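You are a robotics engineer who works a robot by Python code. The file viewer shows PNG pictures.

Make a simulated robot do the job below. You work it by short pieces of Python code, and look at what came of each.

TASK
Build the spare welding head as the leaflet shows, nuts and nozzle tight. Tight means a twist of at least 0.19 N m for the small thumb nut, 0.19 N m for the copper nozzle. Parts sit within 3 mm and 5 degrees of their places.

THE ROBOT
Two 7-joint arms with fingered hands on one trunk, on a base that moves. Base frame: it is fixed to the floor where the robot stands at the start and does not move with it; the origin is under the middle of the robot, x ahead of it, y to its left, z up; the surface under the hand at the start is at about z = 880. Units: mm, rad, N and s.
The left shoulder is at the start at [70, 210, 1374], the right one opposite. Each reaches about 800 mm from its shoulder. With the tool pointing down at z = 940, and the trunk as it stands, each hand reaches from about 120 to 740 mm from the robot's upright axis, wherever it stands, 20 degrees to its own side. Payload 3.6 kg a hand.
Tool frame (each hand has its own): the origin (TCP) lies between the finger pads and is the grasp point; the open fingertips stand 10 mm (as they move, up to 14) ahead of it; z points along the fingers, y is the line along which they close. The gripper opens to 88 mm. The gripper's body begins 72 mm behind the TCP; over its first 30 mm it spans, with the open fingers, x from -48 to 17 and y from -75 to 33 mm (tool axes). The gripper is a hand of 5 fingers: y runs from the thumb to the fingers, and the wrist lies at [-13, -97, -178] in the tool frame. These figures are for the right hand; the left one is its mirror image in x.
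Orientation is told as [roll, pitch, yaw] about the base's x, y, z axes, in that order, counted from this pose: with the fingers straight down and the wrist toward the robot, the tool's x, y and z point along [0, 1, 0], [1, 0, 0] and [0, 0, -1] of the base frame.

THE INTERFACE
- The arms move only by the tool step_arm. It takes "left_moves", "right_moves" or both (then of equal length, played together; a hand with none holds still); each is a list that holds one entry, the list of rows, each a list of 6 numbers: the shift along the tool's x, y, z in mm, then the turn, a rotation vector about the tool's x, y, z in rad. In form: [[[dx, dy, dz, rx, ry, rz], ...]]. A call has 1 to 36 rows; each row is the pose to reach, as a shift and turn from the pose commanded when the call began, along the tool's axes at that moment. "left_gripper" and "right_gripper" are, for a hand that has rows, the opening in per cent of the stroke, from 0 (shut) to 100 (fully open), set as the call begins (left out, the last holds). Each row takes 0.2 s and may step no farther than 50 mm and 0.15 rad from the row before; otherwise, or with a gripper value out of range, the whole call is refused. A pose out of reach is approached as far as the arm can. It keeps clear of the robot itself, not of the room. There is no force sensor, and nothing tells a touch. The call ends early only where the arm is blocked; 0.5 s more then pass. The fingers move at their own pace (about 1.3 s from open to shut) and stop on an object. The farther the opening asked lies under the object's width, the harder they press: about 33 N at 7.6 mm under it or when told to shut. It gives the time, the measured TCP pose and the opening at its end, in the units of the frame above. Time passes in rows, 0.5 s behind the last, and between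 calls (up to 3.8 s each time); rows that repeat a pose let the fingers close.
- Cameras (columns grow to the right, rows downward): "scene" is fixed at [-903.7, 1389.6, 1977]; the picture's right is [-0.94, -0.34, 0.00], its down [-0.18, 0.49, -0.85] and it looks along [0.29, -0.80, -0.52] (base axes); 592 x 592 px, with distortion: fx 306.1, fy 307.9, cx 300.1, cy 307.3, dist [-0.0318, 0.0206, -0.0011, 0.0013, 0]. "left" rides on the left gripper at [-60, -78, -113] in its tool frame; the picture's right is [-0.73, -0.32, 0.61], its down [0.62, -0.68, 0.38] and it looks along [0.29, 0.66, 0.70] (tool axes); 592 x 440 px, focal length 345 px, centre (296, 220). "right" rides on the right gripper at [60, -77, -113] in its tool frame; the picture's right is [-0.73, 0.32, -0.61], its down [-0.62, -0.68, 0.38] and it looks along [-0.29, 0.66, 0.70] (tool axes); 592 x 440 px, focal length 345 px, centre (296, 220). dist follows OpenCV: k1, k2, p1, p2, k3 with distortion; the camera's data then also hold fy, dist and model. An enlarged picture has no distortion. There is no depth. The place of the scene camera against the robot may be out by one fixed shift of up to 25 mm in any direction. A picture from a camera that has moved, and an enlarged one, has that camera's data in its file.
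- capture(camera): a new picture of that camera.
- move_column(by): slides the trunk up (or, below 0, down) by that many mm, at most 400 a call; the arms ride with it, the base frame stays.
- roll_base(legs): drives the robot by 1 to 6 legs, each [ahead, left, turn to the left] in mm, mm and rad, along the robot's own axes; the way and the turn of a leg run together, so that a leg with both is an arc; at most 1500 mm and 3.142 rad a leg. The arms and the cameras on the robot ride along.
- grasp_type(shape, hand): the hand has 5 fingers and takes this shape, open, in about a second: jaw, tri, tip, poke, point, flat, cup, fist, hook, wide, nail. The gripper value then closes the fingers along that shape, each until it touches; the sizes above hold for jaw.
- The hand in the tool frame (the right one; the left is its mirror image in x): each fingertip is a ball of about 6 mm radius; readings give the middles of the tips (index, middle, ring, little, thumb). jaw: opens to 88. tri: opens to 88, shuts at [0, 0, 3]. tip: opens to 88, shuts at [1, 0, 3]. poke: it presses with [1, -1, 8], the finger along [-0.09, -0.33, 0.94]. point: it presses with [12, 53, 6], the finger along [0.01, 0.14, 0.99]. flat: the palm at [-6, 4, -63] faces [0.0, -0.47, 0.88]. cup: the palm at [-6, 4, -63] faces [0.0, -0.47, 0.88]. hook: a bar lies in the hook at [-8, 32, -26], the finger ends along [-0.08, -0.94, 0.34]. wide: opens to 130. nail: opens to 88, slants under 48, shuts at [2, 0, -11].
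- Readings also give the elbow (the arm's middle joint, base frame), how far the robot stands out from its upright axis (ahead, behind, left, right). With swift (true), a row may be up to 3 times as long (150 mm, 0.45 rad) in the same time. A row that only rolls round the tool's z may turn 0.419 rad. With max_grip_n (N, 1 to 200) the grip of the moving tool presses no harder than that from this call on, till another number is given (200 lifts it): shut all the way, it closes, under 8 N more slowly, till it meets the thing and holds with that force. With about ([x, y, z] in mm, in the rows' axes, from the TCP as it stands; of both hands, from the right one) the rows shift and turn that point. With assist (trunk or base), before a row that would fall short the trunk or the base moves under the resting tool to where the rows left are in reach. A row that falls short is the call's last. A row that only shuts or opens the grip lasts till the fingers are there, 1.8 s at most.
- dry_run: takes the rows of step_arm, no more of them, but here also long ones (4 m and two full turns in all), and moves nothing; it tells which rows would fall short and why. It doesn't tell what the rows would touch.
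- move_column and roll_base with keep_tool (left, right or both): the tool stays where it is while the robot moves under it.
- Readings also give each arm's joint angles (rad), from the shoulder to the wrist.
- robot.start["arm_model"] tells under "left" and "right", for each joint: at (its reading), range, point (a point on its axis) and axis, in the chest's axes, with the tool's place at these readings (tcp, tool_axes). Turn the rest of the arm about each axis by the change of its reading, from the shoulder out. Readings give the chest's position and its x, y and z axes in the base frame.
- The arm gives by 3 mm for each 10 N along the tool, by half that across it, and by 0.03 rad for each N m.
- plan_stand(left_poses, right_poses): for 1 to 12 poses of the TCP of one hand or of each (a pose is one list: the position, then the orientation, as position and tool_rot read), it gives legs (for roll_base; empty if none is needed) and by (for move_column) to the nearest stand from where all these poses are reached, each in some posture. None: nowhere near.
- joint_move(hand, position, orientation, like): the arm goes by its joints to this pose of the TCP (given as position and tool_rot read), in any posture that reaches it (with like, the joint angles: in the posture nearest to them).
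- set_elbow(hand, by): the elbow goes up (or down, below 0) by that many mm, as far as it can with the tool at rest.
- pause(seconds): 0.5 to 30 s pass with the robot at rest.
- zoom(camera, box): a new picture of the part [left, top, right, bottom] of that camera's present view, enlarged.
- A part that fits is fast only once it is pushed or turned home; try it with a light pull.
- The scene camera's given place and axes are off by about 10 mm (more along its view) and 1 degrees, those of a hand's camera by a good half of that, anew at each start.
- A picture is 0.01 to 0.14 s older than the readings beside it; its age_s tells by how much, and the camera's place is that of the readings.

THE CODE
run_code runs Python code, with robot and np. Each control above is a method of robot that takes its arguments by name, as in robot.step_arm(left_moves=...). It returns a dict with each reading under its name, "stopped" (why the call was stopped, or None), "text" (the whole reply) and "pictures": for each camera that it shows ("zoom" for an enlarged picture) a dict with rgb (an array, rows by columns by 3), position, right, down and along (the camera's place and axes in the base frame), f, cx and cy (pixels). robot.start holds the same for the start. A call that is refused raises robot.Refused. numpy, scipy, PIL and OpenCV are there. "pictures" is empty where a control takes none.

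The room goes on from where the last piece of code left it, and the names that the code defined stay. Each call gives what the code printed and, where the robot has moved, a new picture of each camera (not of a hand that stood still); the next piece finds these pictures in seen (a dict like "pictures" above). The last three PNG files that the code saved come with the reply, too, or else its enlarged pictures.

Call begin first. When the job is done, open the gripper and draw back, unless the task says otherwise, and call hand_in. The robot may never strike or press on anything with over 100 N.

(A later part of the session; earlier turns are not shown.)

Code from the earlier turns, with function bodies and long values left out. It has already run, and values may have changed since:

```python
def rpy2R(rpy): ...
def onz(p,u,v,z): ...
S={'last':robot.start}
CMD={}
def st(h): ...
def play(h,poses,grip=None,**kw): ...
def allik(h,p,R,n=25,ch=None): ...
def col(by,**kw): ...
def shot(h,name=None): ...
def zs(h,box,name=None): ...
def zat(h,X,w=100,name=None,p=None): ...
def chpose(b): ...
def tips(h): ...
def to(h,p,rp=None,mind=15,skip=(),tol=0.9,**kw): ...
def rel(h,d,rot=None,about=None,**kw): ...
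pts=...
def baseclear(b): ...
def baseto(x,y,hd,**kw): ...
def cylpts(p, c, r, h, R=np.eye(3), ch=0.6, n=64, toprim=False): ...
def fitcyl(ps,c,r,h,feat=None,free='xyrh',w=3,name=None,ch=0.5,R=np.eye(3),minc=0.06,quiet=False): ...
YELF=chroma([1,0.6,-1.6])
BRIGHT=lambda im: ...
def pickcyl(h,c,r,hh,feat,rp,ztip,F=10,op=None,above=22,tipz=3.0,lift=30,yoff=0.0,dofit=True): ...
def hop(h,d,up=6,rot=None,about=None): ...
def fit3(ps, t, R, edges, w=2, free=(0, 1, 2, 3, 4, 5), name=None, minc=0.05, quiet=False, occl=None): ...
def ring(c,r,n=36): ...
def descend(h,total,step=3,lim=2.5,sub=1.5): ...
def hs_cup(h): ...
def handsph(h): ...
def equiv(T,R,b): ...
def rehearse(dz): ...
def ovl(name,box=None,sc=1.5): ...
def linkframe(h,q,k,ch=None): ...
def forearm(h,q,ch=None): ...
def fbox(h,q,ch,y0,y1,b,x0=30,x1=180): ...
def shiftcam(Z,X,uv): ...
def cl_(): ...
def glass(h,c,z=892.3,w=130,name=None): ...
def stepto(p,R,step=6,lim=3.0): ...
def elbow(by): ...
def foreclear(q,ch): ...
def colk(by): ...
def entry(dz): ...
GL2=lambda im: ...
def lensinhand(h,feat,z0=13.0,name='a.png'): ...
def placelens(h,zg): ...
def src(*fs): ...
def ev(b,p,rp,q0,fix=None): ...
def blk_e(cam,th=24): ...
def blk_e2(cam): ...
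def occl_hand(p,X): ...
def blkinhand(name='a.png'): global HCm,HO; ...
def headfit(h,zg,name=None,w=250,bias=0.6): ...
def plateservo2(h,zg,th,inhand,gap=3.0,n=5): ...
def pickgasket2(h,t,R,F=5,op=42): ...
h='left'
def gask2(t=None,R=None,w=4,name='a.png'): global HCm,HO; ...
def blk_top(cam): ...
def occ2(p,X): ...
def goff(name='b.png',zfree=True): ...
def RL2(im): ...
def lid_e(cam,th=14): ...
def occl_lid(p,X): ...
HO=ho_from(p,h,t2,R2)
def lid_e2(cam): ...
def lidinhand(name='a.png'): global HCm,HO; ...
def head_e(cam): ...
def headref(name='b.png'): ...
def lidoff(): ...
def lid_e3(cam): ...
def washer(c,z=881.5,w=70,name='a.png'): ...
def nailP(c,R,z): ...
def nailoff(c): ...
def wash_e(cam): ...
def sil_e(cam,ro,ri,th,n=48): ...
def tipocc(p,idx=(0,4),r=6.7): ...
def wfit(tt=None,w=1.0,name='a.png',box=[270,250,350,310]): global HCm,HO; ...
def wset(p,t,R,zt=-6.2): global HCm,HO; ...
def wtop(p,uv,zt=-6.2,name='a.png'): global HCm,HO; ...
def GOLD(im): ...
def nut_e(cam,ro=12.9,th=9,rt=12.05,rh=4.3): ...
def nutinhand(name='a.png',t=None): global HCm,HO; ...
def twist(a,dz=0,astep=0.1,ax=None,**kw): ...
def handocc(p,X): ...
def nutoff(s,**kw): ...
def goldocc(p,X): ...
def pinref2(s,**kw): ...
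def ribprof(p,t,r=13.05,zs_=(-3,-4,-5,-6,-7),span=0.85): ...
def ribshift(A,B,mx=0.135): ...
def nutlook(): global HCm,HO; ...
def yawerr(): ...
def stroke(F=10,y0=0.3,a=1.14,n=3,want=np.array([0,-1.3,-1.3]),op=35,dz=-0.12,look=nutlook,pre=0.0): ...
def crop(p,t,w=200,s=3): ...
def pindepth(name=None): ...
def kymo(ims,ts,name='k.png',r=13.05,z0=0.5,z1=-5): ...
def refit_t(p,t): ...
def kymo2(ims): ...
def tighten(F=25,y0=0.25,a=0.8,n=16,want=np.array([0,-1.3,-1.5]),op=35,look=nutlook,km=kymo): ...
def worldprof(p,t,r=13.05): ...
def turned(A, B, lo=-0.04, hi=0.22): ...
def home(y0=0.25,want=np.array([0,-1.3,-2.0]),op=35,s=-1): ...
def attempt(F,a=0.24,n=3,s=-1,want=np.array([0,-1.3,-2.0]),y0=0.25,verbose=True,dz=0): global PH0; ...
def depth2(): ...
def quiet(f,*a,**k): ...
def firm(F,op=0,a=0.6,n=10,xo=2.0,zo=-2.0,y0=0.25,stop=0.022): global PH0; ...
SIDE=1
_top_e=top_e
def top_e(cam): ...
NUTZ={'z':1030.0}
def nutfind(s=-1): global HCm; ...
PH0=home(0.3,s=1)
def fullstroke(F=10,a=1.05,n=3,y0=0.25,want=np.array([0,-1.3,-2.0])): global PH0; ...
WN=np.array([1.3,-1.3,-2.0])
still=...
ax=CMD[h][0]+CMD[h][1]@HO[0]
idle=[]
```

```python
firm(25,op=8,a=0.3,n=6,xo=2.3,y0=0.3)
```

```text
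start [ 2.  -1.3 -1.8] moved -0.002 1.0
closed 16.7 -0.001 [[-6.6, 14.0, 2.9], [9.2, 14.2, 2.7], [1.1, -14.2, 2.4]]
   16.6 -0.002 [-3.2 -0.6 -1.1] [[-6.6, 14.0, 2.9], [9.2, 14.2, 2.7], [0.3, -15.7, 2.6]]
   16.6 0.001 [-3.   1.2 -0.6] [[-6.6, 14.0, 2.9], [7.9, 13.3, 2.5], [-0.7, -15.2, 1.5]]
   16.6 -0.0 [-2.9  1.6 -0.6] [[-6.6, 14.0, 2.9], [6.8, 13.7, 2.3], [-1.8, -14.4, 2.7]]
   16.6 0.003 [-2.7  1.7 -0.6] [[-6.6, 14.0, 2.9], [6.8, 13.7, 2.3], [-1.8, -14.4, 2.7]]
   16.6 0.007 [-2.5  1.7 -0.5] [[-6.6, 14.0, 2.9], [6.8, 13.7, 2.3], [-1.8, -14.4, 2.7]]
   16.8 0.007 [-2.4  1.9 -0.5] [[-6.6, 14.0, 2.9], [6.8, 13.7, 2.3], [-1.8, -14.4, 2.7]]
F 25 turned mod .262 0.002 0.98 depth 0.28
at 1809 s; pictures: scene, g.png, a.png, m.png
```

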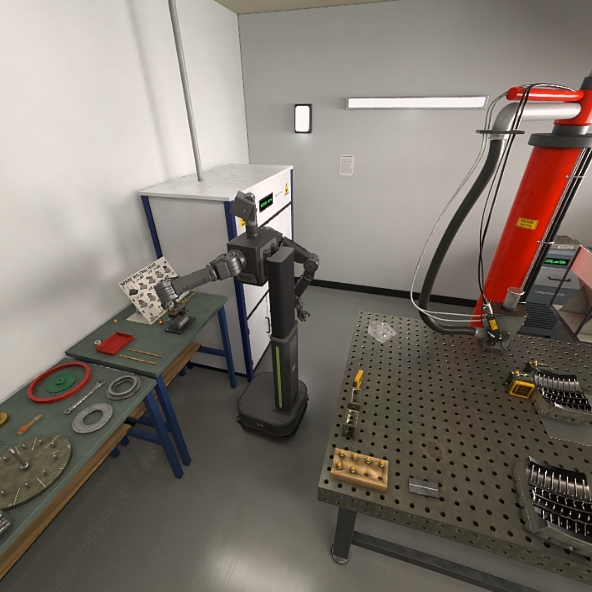

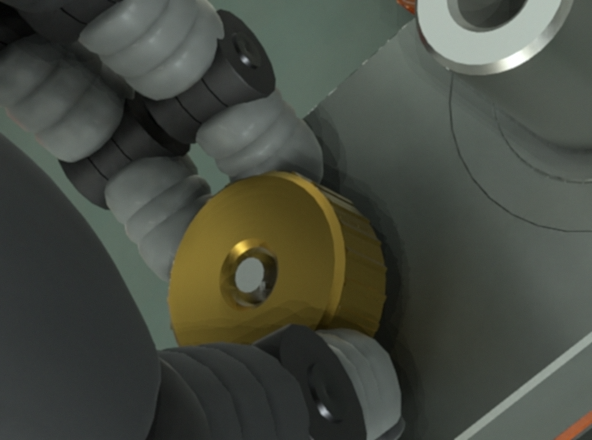

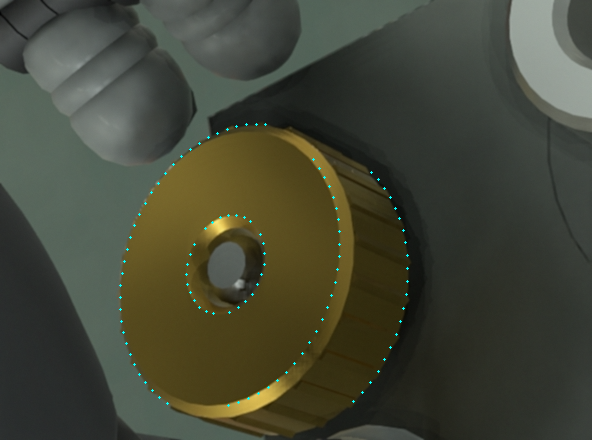

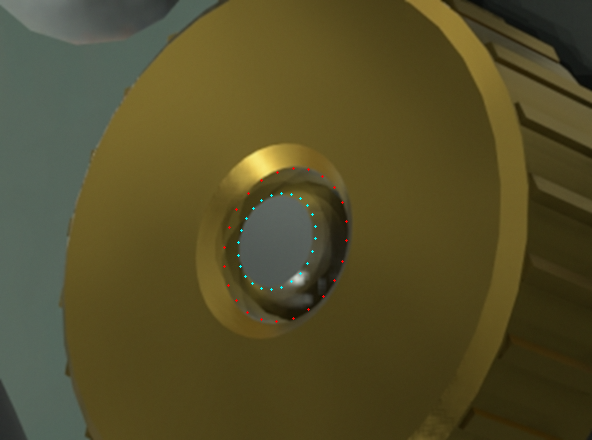

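```python
firm(25,op=8,a=0.48,n=8,xo=2.5,y0=0.3)
```

```text
start [ 2.3 -1.3 -1.6] moved -0.002 0.99
closed 13.2 -0.003 [[-8.6, 9.7, 2.5], [13.3, 12.1, 3.3], [-1.8, -14.8, 2.4]]
   12.9 0.003 [-3.  -1.   0.6] [[-8.6, 9.7, 2.5], [6.6, 12.5, 3.0], [-3.4, -15.8, 2.2]]
   12.8 0.009 [-3.  -0.9  0.6] [[-7.7, 11.3, 3.0], [6.6, 12.5, 3.0], [-3.4, -15.8, 2.2]]
   13.1 0.008 [-3.  -1.3  0.6] [[-7.7, 11.3, 3.0], [8.3, 12.5, 3.3], [-3.4, -15.8, 2.2]]
   13.5 0.003 [-1.6 -3.3  0. ] [[-7.7, 7.7, 2.0], [5.3, 13.8, 2.8], [-0.6, -15.7, 2.4]]
   12.7 0.001 [-1.8 -2.9  0. ] [[-7.9, 6.8, 2.9], [5.3, 13.8, 2.8], [-1.1, -14.4, 2.7]]
   12.4 0.001 [-3.  -7.6 -0.1] [[-7.3, 4.8, 2.2], [5.8, 15.2, 3.0], [-0.1, -13.3, 2.2]]
   12.7 -0.004 [-4.1 -6.5 -0.4] [[-6.7, 5.8, 1.6], [5.8, 15.2, 3.0], [-0.1, -13.3, 2.2]]
   13.1 -0.009 [-3.1 -9.2 -0.4] [[-7.4, 3.4, 1.5], [10.3, 13.6, 3.0], [-2.7, -11.6, 1.1]]
F 25 turned mod .262 0.166 0.82 depth 0.26
at 1824 s; pictures: scene, g.png, a.png, m.png
```

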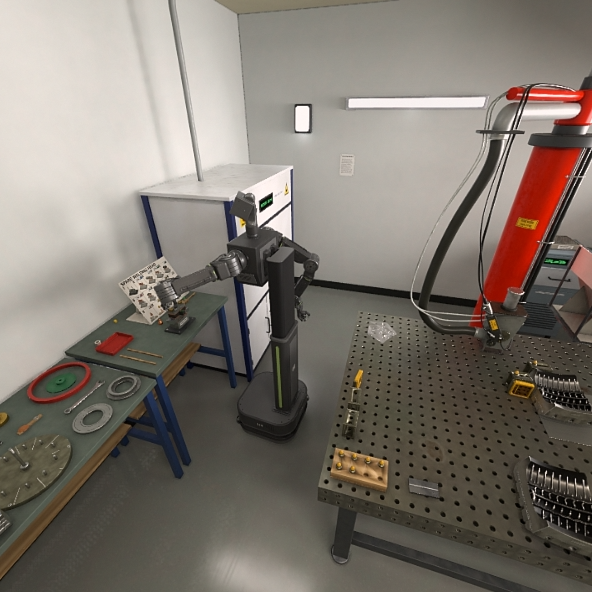

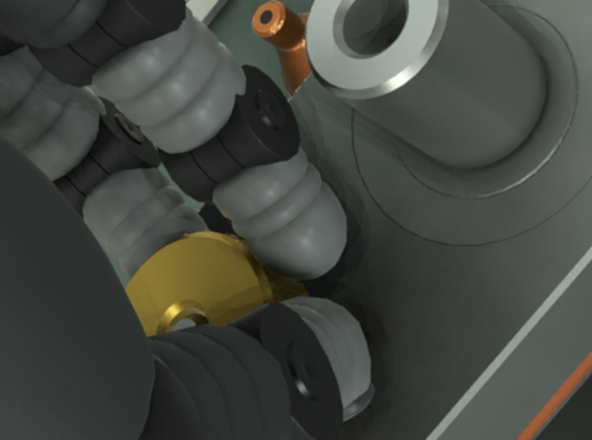

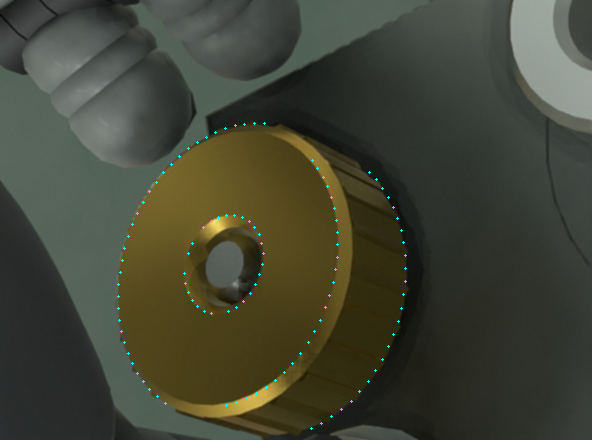

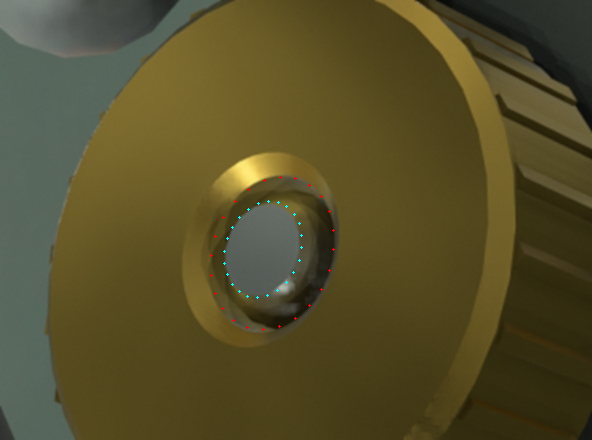

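```python
WN=np.array([1.3,-1.3,-2.0]);B=quiet(home,0.3,WN,s=1);print(turned(PH0,B));PH0=B
still=0
for k in range(6):
    r,pd=fullstroke(12,a=0.6,n=6,y0=0.3,want=WN)
    still=still+1 if abs(r[0])<0.012 and r[1]>0.95 else 0
    if still>=2: break
```

```text
(0.002, np.float64(0.99))
F 12 [(16.4, -0.003, -1.7), (17.1, -0.001, -1.8), (15.8, 0.003, -2.4), (15.9, 0.006, -2.4), (16.3, 0.003, -1.2), (17.3, 0.007, -2.5)] turned 0.056 0.94 depth 0.26
F 12 [(17.1, 0.004, -1.1), (16.0, 0.001, -1.9), (16.0, 0.005, -3.9), (17.3, 0.009, -2.9), (16.1, 0.005, 8.1)] turned 0.012 0.99 depth 0.26
F 12 [(17.9, 0.003, -1.2), (17.9, 0.003, -2.1), (17.9, 0.004, -3.1), (17.9, 0.009, -3.1), (16.8, 0.003, 8.7)] turned 0.004 0.99 depth 0.26
F 12 [(15.9, -0.005, -0.7), (15.8, -0.004, -2.0), (15.6, 0.003, -2.6), (15.7, 0.009, -2.6), (15.1, 0.002, 8.4)] turned -0.004 0.99 depth 0.26
at 1875 s; pictures: scene, a.png, m.png
```

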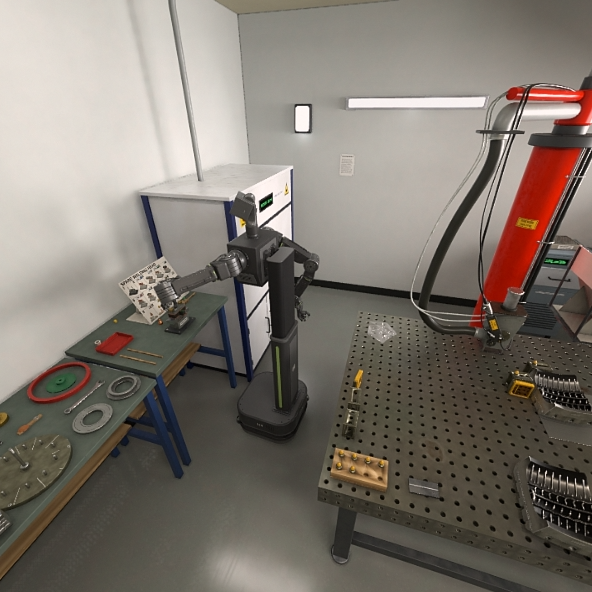

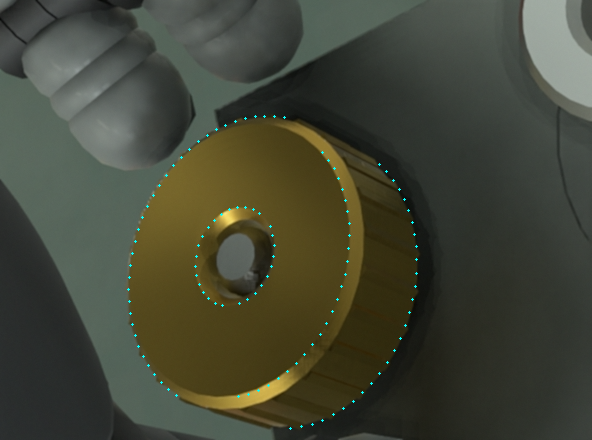

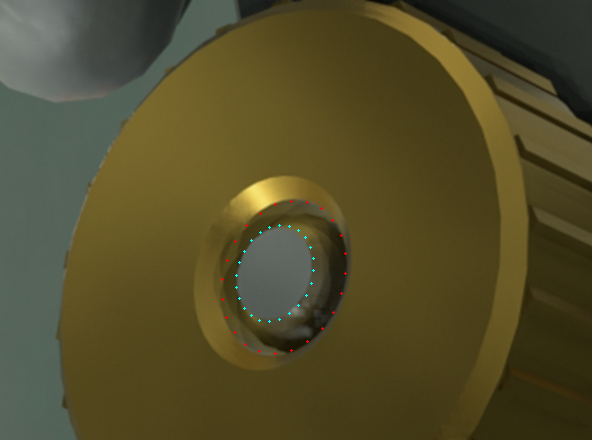

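```python
firm(20,op=11,a=0.45,n=9,xo=1.3,y0=0.3)
```

```text
start [ 1.3 -1.3 -1.4] moved 0.0 1.0
closed 16.8 -0.003 [[-8.0, 14.8, 2.4], [7.4, 14.3, 1.3], [1.6, -14.9, 2.7]]
   16.7 0.001 [-2.6 -0.5 -1.3] [[-8.0, 14.8, 2.4], [7.4, 14.3, 1.3], [-0.2, -14.9, 2.0]]
   16.3 -0.001 [-3.4 -2.1 -1.6] [[-8.0, 14.8, 2.4], [7.4, 12.9, 2.2], [-1.2, -14.7, 0.9]]
   16.3 -0.001 [-3.4 -2.2 -1.9] [[-8.0, 14.8, 2.4], [7.4, 12.9, 2.2], [-1.2, -14.7, 0.9]]
   16.4 0.001 [-3.5 -2.2 -1.6] [[-8.0, 14.8, 2.4], [9.3, 13.1, 2.5], [-1.2, -14.7, 0.9]]
   17.1 0.001 [-3.2 -2.4 -1.7] [[-5.8, 13.8, 2.9], [9.3, 13.1, 2.5], [-1.2, -14.7, 0.9]]
   16.6 0.005 [-2.9 -1.9 -1.5] [[-5.8, 13.8, 2.9], [7.7, 12.9, 2.0], [-2.1, -14.8, 1.9]]
   16.9 0.009 [-2.7 -1.9 -1.5] [[-5.8, 13.8, 2.9], [7.7, 12.9, 2.0], [-2.1, -14.8, 1.9]]
   16.2 0.01 [-3.  -1.8 -1.4] [[-8.4, 13.7, 3.4], [7.7, 12.9, 2.0], [-2.1, -14.8, 1.9]]
   16.1 0.005 [-3.4 -3.6 -0.5] [[-8.4, 10.5, 2.8], [9.1, 15.4, 3.8], [0.4, -14.5, 1.9]]
F 20 turned mod .262 0.002 0.99 depth 0.26
at 1890 s; pictures: scene, g.png, a.png, m.png
```

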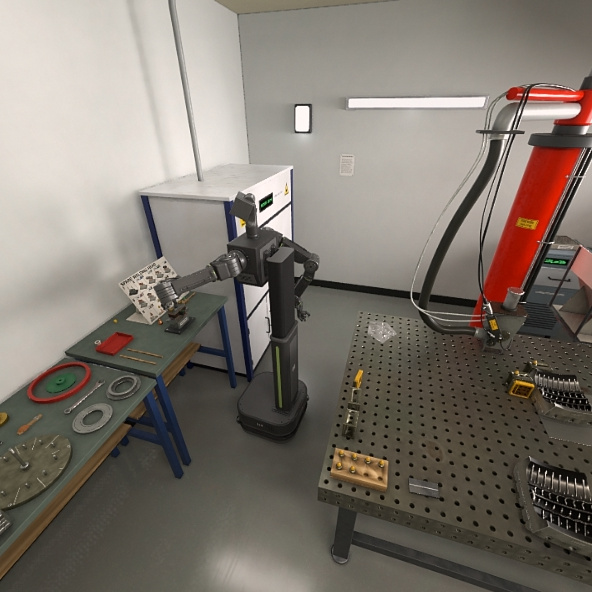

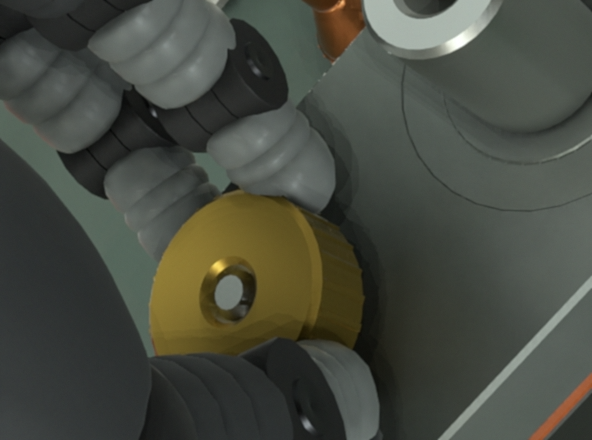

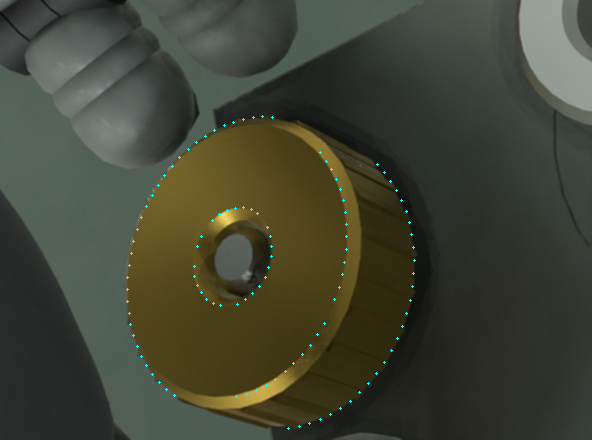

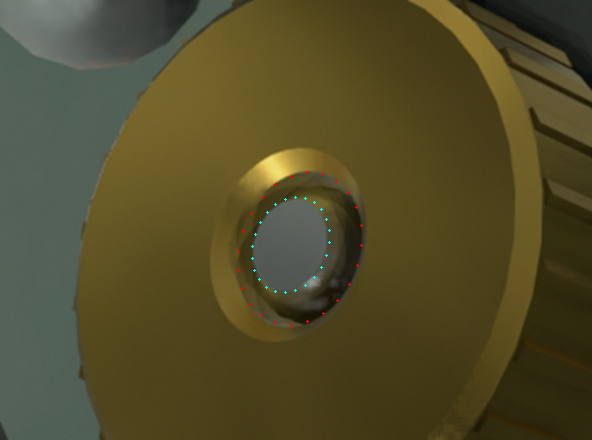

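```python
h='left'
print(st(h))
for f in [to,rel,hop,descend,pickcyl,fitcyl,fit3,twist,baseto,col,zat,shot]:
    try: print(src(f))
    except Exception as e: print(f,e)
```

```text
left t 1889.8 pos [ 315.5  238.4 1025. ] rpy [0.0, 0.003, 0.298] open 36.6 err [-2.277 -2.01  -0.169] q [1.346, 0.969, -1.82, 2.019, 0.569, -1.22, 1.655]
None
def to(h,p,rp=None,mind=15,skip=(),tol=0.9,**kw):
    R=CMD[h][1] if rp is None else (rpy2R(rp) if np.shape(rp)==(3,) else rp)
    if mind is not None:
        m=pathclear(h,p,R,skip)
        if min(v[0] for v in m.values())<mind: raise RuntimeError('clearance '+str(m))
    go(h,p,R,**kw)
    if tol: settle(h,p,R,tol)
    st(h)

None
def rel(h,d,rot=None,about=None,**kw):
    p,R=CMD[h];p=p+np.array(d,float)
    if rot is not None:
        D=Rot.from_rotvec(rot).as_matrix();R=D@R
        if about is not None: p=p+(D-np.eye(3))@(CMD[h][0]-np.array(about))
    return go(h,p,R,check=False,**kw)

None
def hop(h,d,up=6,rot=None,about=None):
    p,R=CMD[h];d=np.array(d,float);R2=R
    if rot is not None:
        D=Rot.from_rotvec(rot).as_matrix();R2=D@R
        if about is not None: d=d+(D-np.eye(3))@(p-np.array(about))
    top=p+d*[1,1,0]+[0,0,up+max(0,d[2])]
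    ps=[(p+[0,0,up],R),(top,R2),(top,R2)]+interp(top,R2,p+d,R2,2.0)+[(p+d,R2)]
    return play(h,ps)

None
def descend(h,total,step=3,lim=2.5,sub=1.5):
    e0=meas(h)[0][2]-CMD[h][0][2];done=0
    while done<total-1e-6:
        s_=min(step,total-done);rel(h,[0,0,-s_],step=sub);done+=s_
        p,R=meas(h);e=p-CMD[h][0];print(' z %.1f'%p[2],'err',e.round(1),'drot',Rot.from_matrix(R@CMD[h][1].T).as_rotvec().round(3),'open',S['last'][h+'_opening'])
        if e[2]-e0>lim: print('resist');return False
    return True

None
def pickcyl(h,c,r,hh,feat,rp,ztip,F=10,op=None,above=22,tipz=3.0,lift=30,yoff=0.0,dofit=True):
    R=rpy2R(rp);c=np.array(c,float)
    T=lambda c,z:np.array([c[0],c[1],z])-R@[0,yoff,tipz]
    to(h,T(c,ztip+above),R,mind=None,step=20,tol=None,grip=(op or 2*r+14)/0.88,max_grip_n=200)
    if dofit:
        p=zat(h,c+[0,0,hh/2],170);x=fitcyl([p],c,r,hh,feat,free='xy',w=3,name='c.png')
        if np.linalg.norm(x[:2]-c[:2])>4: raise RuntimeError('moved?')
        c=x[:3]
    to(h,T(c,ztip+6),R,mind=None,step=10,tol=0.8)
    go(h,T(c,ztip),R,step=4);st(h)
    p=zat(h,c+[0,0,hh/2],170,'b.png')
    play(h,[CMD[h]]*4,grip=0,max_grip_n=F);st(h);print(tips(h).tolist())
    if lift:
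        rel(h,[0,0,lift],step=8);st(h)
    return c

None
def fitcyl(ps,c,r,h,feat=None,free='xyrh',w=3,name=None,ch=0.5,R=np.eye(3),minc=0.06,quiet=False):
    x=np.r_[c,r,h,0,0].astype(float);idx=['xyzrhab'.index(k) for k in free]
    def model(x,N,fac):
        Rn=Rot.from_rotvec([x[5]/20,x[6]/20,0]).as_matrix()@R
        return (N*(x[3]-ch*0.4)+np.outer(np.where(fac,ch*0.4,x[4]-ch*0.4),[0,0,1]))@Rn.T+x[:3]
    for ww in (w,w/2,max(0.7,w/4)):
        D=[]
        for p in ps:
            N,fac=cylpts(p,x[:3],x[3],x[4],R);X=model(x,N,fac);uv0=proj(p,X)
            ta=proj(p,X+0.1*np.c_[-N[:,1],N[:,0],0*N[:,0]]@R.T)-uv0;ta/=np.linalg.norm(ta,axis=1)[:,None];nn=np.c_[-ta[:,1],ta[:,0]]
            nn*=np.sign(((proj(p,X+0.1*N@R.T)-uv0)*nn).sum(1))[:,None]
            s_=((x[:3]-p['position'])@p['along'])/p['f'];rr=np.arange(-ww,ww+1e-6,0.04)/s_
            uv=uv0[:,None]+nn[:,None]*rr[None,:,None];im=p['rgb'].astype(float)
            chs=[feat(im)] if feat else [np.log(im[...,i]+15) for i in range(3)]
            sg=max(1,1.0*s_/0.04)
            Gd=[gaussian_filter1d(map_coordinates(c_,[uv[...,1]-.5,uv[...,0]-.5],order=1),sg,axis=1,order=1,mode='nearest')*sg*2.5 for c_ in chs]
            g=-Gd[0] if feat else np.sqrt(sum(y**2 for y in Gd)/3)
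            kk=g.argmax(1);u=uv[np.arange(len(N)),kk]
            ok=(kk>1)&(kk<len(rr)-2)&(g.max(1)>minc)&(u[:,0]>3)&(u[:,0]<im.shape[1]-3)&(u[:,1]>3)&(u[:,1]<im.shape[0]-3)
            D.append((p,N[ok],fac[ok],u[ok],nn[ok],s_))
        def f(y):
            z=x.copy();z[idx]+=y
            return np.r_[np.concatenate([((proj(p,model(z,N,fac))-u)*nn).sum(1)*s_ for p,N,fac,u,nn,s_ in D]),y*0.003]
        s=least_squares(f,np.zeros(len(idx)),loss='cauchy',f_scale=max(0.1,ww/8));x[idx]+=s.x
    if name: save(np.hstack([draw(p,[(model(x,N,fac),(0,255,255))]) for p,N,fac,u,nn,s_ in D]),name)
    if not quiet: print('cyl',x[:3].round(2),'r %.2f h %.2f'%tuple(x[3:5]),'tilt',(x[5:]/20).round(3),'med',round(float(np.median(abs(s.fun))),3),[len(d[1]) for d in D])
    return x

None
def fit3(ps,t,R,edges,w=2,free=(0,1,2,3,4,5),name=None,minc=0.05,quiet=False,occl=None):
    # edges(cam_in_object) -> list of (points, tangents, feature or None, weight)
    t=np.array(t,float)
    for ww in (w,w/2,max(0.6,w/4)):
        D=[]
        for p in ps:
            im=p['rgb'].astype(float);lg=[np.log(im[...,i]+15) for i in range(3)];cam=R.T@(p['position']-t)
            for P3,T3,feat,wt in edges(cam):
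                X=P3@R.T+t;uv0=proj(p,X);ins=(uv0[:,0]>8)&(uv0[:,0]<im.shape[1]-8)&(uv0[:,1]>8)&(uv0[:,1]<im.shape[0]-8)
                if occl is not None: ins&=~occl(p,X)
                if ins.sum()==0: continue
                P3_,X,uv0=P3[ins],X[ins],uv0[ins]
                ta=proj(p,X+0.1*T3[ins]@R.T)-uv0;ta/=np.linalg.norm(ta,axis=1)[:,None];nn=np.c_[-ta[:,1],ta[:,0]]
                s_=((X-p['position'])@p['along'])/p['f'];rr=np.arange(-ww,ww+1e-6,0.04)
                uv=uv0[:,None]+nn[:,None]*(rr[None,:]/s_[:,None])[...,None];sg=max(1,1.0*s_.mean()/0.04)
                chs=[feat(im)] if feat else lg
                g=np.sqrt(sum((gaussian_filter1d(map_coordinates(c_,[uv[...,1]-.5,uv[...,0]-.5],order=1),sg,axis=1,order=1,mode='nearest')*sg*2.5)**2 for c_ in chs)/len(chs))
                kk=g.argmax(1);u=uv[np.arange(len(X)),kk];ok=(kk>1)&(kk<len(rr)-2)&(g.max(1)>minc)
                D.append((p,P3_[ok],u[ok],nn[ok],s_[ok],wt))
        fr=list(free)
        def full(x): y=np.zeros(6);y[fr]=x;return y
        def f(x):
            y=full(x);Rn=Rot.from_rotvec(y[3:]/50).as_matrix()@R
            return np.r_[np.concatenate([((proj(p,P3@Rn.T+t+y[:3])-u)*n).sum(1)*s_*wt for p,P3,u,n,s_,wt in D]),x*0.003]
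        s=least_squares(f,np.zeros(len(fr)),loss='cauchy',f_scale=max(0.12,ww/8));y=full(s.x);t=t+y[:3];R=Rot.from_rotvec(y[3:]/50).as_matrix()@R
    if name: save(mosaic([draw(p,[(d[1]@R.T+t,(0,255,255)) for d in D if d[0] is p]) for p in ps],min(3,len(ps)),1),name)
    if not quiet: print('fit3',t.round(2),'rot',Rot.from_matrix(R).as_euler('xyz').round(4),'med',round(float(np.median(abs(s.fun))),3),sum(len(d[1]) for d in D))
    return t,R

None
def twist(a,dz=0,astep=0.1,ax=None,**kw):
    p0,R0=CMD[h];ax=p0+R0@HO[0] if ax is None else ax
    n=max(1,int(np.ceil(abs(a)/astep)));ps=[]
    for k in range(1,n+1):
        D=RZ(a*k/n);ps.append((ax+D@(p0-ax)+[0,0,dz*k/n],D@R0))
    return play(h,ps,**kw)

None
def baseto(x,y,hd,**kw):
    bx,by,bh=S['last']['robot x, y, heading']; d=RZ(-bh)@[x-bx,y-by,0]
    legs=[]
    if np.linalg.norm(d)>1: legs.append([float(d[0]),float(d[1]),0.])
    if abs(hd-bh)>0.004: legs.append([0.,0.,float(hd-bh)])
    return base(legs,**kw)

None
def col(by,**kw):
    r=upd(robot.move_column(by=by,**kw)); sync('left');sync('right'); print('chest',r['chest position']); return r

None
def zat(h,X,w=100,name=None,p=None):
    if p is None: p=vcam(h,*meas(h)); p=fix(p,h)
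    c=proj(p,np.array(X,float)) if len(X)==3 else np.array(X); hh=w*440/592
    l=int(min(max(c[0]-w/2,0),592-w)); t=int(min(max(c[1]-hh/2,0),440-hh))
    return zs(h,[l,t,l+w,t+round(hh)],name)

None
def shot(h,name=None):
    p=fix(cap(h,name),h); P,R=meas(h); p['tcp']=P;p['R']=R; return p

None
at 1890 s; pictures: none, as the robot has not moved
```

```python
h='left'
rel(h,[0,0,20],step=6); st(h)
rel(h,[0,0,50],step=15); st(h)
p=shot(h,'a.png')
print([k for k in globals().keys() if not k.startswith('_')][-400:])
```

```text
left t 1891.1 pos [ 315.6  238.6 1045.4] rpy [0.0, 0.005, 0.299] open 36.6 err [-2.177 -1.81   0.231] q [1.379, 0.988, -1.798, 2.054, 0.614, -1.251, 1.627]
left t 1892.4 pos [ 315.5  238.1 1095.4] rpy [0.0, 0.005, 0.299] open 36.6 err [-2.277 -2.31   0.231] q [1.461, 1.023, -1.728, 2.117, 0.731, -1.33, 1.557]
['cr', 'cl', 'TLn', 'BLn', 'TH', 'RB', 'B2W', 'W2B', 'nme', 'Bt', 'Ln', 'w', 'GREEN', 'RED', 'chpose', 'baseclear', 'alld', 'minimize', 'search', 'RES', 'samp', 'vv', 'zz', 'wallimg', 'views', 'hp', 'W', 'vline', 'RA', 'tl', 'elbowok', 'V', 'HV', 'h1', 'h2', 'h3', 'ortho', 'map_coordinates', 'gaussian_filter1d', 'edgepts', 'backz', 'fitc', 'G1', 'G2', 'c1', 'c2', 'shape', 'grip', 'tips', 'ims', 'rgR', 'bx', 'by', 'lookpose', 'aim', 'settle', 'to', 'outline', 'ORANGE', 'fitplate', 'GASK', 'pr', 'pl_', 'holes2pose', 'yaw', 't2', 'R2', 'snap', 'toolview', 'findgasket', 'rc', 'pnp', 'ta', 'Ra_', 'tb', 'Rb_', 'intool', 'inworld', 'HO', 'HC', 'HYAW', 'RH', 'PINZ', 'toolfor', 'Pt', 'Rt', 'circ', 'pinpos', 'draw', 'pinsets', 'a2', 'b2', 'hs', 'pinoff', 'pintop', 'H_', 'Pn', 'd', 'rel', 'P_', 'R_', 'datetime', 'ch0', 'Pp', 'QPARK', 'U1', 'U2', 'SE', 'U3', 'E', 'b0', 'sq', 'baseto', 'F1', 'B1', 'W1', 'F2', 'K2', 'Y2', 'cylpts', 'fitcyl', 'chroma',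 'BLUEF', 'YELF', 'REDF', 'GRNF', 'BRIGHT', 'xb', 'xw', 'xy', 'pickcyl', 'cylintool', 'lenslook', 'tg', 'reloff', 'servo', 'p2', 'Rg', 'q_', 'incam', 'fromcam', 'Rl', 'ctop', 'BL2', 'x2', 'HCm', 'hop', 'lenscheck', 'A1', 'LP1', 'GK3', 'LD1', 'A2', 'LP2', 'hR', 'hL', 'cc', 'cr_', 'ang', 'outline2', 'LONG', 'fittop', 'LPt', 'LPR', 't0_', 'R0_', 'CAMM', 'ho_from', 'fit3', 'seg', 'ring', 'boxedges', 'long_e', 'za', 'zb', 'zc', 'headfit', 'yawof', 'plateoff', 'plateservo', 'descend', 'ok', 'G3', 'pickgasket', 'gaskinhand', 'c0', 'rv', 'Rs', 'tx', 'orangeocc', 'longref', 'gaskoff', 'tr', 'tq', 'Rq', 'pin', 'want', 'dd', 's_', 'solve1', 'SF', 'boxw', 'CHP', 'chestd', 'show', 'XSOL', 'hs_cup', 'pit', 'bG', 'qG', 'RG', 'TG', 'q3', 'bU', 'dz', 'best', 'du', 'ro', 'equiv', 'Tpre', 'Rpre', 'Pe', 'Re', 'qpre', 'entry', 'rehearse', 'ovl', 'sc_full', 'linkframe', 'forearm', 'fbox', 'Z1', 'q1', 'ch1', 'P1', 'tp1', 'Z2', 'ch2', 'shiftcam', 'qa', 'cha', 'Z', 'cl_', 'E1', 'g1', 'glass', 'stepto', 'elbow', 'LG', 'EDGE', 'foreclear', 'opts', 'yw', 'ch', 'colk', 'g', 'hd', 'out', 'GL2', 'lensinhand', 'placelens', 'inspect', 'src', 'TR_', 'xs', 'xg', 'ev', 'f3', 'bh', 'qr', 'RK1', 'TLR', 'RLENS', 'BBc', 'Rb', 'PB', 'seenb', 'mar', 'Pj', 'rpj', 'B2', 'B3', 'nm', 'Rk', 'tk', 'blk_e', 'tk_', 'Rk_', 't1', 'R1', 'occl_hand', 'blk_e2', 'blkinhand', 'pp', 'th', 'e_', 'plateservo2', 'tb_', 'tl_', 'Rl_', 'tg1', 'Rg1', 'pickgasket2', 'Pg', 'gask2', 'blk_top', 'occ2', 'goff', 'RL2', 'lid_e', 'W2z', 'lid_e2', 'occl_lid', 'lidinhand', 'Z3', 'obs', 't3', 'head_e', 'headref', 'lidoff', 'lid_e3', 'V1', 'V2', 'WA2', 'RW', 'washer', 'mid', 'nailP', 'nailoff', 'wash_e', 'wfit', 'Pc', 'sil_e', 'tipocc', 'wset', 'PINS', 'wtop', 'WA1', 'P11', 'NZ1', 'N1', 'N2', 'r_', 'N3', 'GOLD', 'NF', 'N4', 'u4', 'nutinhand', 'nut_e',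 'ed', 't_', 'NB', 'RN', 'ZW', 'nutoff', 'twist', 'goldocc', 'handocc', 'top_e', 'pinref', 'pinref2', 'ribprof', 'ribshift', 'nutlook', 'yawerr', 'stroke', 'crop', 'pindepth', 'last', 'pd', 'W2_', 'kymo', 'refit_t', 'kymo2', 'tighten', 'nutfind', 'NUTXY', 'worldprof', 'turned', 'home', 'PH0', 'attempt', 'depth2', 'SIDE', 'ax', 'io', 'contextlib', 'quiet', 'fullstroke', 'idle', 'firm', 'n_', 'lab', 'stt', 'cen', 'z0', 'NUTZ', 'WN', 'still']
at 1892 s; pictures: scene, left, a.png
```

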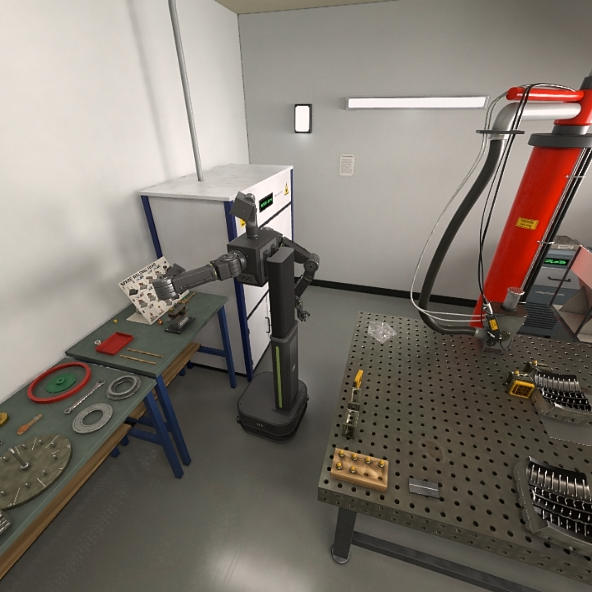

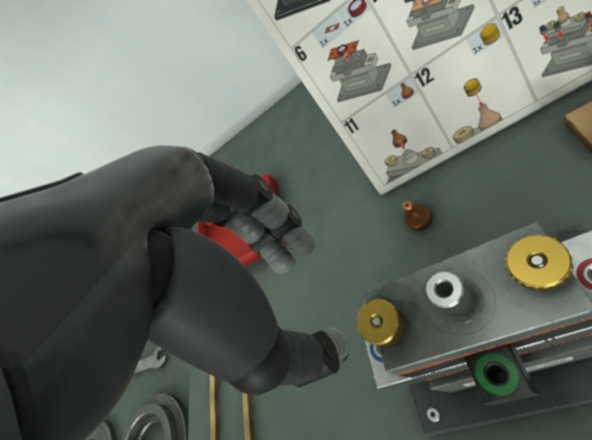

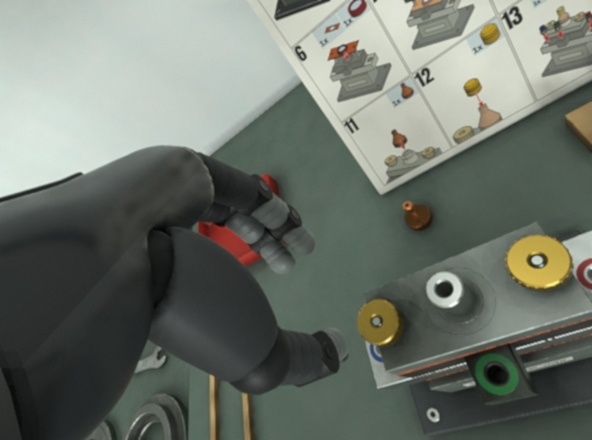

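```python
a=zs(h,[330,60,490,190],'a.png'); b=zs(h,[410,0,592,150],'b.png'); c=zs(h,[370,180,470,255],'c.png')
```

```text
at 1892 s; pictures: a.png, b.png, c.png
```

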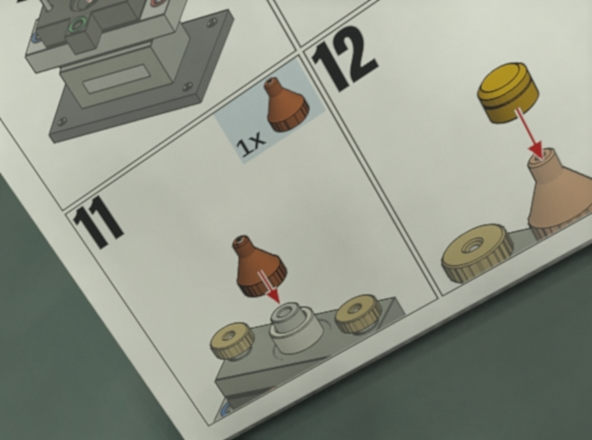

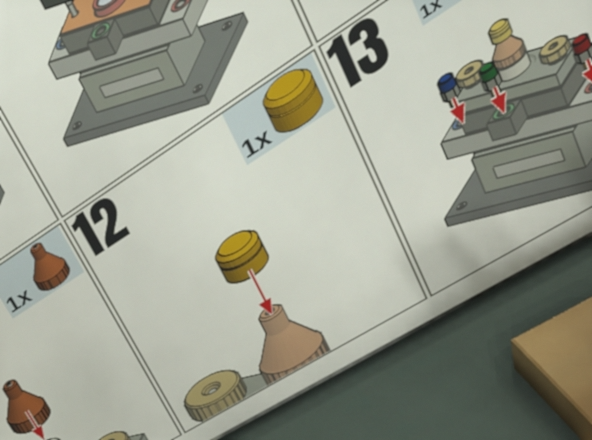

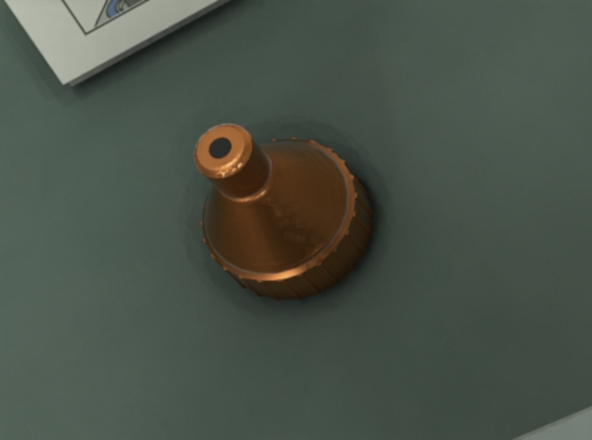

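```python
NZ2=c
q0=np.array(S['last']['left_joint angles'])
for b in [(80,215,-0.25,-70),(80,215,0,-70),(60,215,-0.25,-70),(60,260,-0.25,-70)]:
    print(b,baseclear(b).min().round())
    for yw in (-1.25,-0.9,-0.6,-0.3,0):
        out=[]
        for z in (888,960,1100):
            r_=allik(h,[644.8,513.6,z],rpy2R([0,0,yw]),n=8,ch=chpose(b))
            r_=[o for o in r_ if o[0][5]<0]
            out.append((round(r_[0][1],2),r_[0][0].round(2).tolist()) if r_ else None)
        print('  ',yw,out[0],[o and o[0] for o in out])
```

```text
(80, 215, -0.25, -70) 80.0
   -1.25 (np.float64(0.43), [0.51, 1.09, -0.79, 1.15, 1.95, -0.99, -1.39]) [np.float64(0.43), np.float64(0.49), np.float64(0.15)]
   -0.9 (np.float64(0.44), [1.17, 1.25, -1.87, 1.35, 2.43, -0.44, -1.23]) [np.float64(0.44), np.float64(0.54), np.float64(0.48)]
   -0.6 (np.float64(0.77), [0.12, 1.12, -0.44, 1.49, 1.37, -0.64, -0.38]) [np.float64(0.77), np.float64(0.16), np.float64(0.04)]
   -0.3 (np.float64(0.12), [1.2, -0.18, 1.93, 1.6, -0.49, -1.3, -1.85]) [np.float64(0.12), np.float64(0.41), np.float64(0.54)]
   0 (np.float64(0.45), [-0.06, 0.79, -0.03, 1.68, 0.53, -0.97, 0.43]) [np.float64(0.45), np.float64(0.09), np.float64(0.24)]
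(80, 215, 0, -70) 60.0
   -1.25 (np.float64(0.02), [0.67, 0.49, -0.29, 0.87, 1.2, -1.4, -1.44]) [np.float64(0.02), np.float64(0.0), np.float64(0.19)]
   -0.9 (np.float64(0.67), [0.92, 0.87, -1.28, 1.13, 1.85, -0.74, -0.97]) [np.float64(0.67), np.float64(0.0), np.float64(0.04)]
   -0.6 (np.float64(0.52), [0.51, 0.74, -0.58, 1.3, 1.16, -0.89, -0.5]) [np.float64(0.52), np.float64(0.59), np.float64(0.26)]
   -0.3 (np.float64(0.69), [0.61, 0.87, -0.89, 1.42, 0.93, -0.73, 0.15]) [np.float64(0.69), np.float64(0.0), np.float64(0.0)]
   0 (np.float64(0.67), [0.8, 0.92, -1.24, 1.5, 0.64, -0.75, 0.85]) [np.float64(0.67), np.float64(0.4), np.float64(0.0)]
(60, 215, -0.25, -70) 86.0
   -1.25 (np.float64(0.37), [0.6, 1.02, -0.82, 1.02, 1.93, -1.04, -1.43]) [np.float64(0.37), np.float64(0.19), np.float64(0.34)]
   -0.9 (np.float64(0.79), [0.71, 1.19, -1.18, 1.24, 2.05, -0.63, -1.05]) [np.float64(0.79), None, np.float64(0.43)]
   -0.6 (np.float64(1.05), [0.87, 1.26, -1.47, 1.4, 1.76, -0.36, -0.44]) [np.float64(1.05), np.float64(0.12), np.float64(0.13)]
   -0.3 (np.float64(0.82), [0.25, 1.15, -0.63, 1.52, 0.99, -0.6, 0.27]) [np.float64(0.82), np.float64(0.83), np.float64(0.68)]
   0 (np.float64(0.8), [0.73, 1.25, -1.31, 1.6, 0.6, -0.61, 1.12]) [np.float64(0.8), np.float64(0.21), np.float64(0.39)]
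(60, 260, -0.25, -70) 42.0
   -1.25 (np.float64(0.37), [1.18, 1.08, -1.83, 1.14, 2.49, -0.71, -1.52]) [np.float64(0.37), np.float64(0.46), np.float64(0.34)]
   -0.9 (np.float64(0.81), [0.68, 1.14, -1.13, 1.34, 1.82, -0.6, -0.82]) [np.float64(0.81), np.float64(0.0), np.float64(0.56)]
   -0.6 None [None, np.float64(0.85), np.float64(0.6)]
   -0.3 (np.float64(0.83), [1.08, 1.21, -1.74, 1.59, 0.74, -0.42, 0.91]) [np.float64(0.83), np.float64(0.76), np.float64(0.54)]
   0 (np.float64(0.74), [0.99, 1.19, -1.62, 1.65, 0.52, -0.68, 1.33]) [np.float64(0.74), np.float64(0.64), np.float64(0.37)]
at 1892 s; pictures: none, as the robot has not moved
```

```python
print(st('right'))
to(h,[310,370,1100],[0,0,-0.6],tol=None,grip=50)
baseto(80,215,0); st(h); st('right')
col(-50); st(h)
to(h,[630,520,990],[0,0,-0.6],tol=None)
p=shot(h); RG1=zat(h,[644.8,513.6,890],100,'a.png')
```

```text
right t 1892.4 pos [-342.8 -310.9  756.7] rpy [-0.214, 0.996, 0.011] open 17.0 err [-0.5  1.4  1. ] q [-1.117, 0.244, 0.021, 1.637, 0.023, -0.874, 0.003]
None
left t 1894.7 pos [ 307.5  369.3 1098.5] rpy [-0.004, -0.004, -0.598] open 43.8 err [-2.5 -0.7 -1.5] q [1.504, 1.405, -1.758, 1.796, 1.693, -0.696, -0.307]
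base [81.3, 216.0, 0.0] [79.9, 213.2, 1359.7]
left t 1897.7 pos [ 572.8  573.  1100. ] rpy [-0.002, -0.003, -0.602] open 43.8 err [0. 0. 0.] q [1.504, 1.405, -1.758, 1.794, 1.695, -0.698, -0.307]
right t 1897.7 pos [ -78.3 -105.2  756.4] rpy [-0.214, 0.996, 0.009] open 17.0 err [0. 0. 0.] q [-1.108, 0.243, 0.019, 1.623, 0.021, -0.867, 0.002]
chest [79.5, 213.8, 1309.6]
left t 1898.9 pos [ 573.3  573.3 1050.2] rpy [-0.002, -0.003, -0.602] open 43.8 err [0. 0. 0.] q [1.513, 1.407, -1.765, 1.796, 1.695, -0.698, -0.307]
left t 1900.0 pos [629.4 519.6 989.4] rpy [-0.003, -0.002, -0.602] open 43.8 err [-0.6 -0.4 -0.6] q [1.396, 1.122, -1.791, 1.593, 1.607, -0.555, -0.19]
at 1900 s; pictures: scene, right, left, a.png
```

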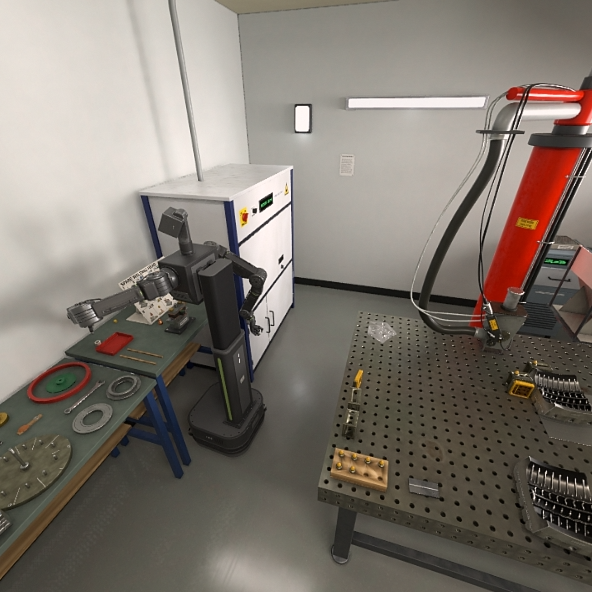

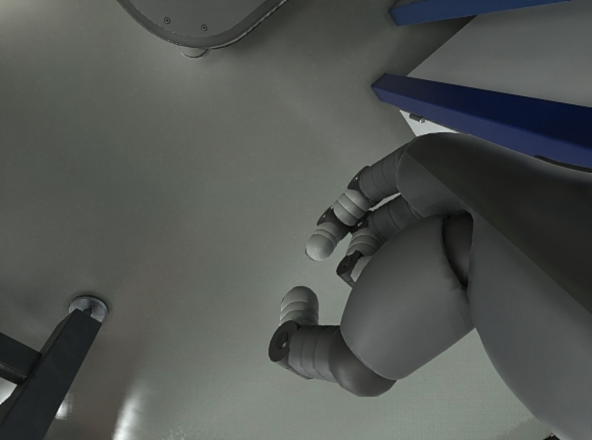

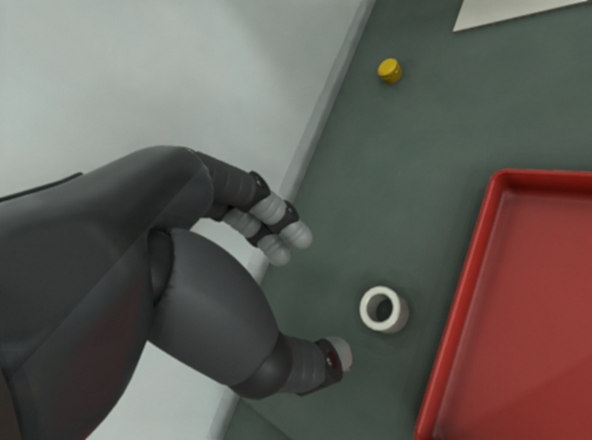

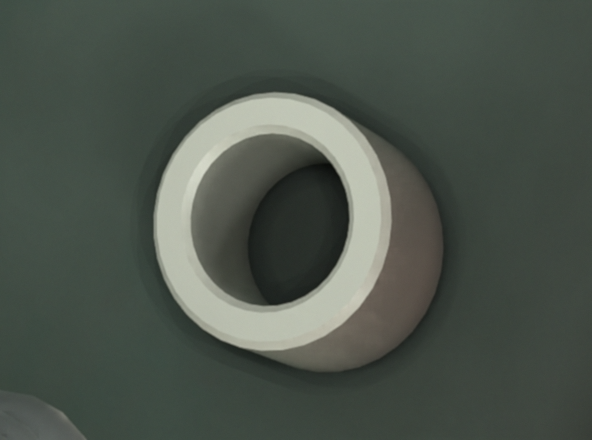

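```python
x=fitcyl([RG1],[644.8,513.6,880],14.3,14.8,None,free='xyrh',w=3,name='a.png')
print(onz(p,np.array([[495,172],[418,436.]]),893).round(1))
WR=x.copy()
def bore(cam): 
    P,T=ring((0,0,0),9.4,60);return [(P,T,None,1)]
# bore radius
pts=np.array([[192,215],[349,222],[273,134],[268,305.]]);Q=onz(RG1,pts,880+x[4]-0.7);print(Q.round(2),np.linalg.norm(Q[:,:2]-x[:2],axis=1).round(2))
YC1=zat(h,[727.9,313.3,888],100,'b.png')
xy_=fitcyl([YC1],[727.9,313.3,880],9.4,13.8,YELF,free='xyrh',w=4)
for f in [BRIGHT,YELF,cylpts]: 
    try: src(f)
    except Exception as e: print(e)
```

```text
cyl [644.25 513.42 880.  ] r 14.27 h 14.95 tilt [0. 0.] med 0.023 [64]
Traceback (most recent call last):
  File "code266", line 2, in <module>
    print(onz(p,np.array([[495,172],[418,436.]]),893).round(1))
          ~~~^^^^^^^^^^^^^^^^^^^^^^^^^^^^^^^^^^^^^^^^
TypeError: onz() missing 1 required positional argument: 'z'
at 1900 s; pictures: a.png
```

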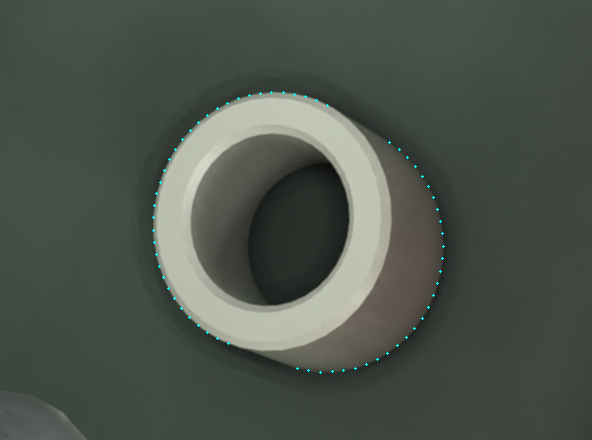

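```python
WR=x.copy()
print([onz(p,u,v,893).round(1) for u,v in [[495,172],[418,436.]]])
Q=np.array([onz(RG1,u,v,880+x[4]-0.7) for u,v in [[192,215],[349,222],[273,134],[268,305.]]]);print(Q.round(2),np.linalg.norm(Q[:,:2]-x[:2],axis=1).round(2))
YC1=zat(h,[727.9,313.3,888],100,'b.png')
xy_=fitcyl([YC1],[727.9,313.3,880],9.4,13.8,YELF,free='xyrh',w=4)
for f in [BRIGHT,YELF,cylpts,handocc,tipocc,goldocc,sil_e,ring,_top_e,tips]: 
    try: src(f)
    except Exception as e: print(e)
```

```text
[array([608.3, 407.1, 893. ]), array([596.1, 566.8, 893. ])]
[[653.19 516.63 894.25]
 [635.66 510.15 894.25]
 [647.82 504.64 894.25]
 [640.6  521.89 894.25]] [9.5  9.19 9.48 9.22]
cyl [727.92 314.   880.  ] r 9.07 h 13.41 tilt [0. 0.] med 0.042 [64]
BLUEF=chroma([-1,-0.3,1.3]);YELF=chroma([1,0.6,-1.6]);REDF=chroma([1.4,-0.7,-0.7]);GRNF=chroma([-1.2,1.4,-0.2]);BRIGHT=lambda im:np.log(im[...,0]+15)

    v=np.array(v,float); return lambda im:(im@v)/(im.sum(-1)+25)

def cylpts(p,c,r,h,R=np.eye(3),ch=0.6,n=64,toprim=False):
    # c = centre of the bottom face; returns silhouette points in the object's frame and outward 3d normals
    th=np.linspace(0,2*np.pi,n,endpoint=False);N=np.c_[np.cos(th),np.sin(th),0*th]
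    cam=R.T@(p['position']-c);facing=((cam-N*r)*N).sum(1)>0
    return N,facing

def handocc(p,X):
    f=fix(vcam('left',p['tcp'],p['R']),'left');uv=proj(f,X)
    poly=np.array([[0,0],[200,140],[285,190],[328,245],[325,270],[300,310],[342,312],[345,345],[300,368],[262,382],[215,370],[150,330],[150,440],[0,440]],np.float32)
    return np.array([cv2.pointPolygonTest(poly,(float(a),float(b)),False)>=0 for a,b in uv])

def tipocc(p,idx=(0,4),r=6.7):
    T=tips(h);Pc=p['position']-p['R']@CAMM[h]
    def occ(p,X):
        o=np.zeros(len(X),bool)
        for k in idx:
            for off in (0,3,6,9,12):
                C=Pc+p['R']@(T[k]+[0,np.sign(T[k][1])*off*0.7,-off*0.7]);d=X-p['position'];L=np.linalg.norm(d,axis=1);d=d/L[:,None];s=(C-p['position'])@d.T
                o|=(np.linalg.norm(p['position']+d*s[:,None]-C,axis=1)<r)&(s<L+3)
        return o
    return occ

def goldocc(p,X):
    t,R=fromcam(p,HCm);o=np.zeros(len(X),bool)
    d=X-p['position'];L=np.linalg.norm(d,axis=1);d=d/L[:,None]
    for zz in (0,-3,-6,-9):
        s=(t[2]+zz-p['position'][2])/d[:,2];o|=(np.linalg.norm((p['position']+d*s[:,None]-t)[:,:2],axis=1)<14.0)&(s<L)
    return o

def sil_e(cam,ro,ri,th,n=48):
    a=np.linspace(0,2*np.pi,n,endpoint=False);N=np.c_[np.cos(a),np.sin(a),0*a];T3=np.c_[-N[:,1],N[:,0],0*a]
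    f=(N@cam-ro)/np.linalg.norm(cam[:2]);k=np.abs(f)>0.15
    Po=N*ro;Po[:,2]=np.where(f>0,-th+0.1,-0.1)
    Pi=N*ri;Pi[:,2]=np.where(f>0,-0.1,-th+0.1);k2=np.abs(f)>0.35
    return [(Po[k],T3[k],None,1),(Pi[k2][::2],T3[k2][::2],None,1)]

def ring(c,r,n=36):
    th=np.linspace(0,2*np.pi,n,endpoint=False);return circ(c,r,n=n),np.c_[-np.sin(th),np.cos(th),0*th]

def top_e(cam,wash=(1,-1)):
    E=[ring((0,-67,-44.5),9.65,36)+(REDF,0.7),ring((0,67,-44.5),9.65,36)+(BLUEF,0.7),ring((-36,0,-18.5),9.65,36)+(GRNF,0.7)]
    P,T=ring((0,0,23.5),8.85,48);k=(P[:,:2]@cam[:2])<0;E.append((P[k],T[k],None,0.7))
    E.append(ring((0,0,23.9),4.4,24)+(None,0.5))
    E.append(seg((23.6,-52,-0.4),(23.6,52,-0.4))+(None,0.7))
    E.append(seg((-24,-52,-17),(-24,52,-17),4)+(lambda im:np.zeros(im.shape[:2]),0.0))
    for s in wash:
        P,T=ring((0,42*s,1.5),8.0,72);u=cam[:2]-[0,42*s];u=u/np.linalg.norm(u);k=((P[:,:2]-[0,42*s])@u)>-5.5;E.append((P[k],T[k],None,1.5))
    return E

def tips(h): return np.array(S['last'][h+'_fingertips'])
at 1900 s; pictures: b.png
```

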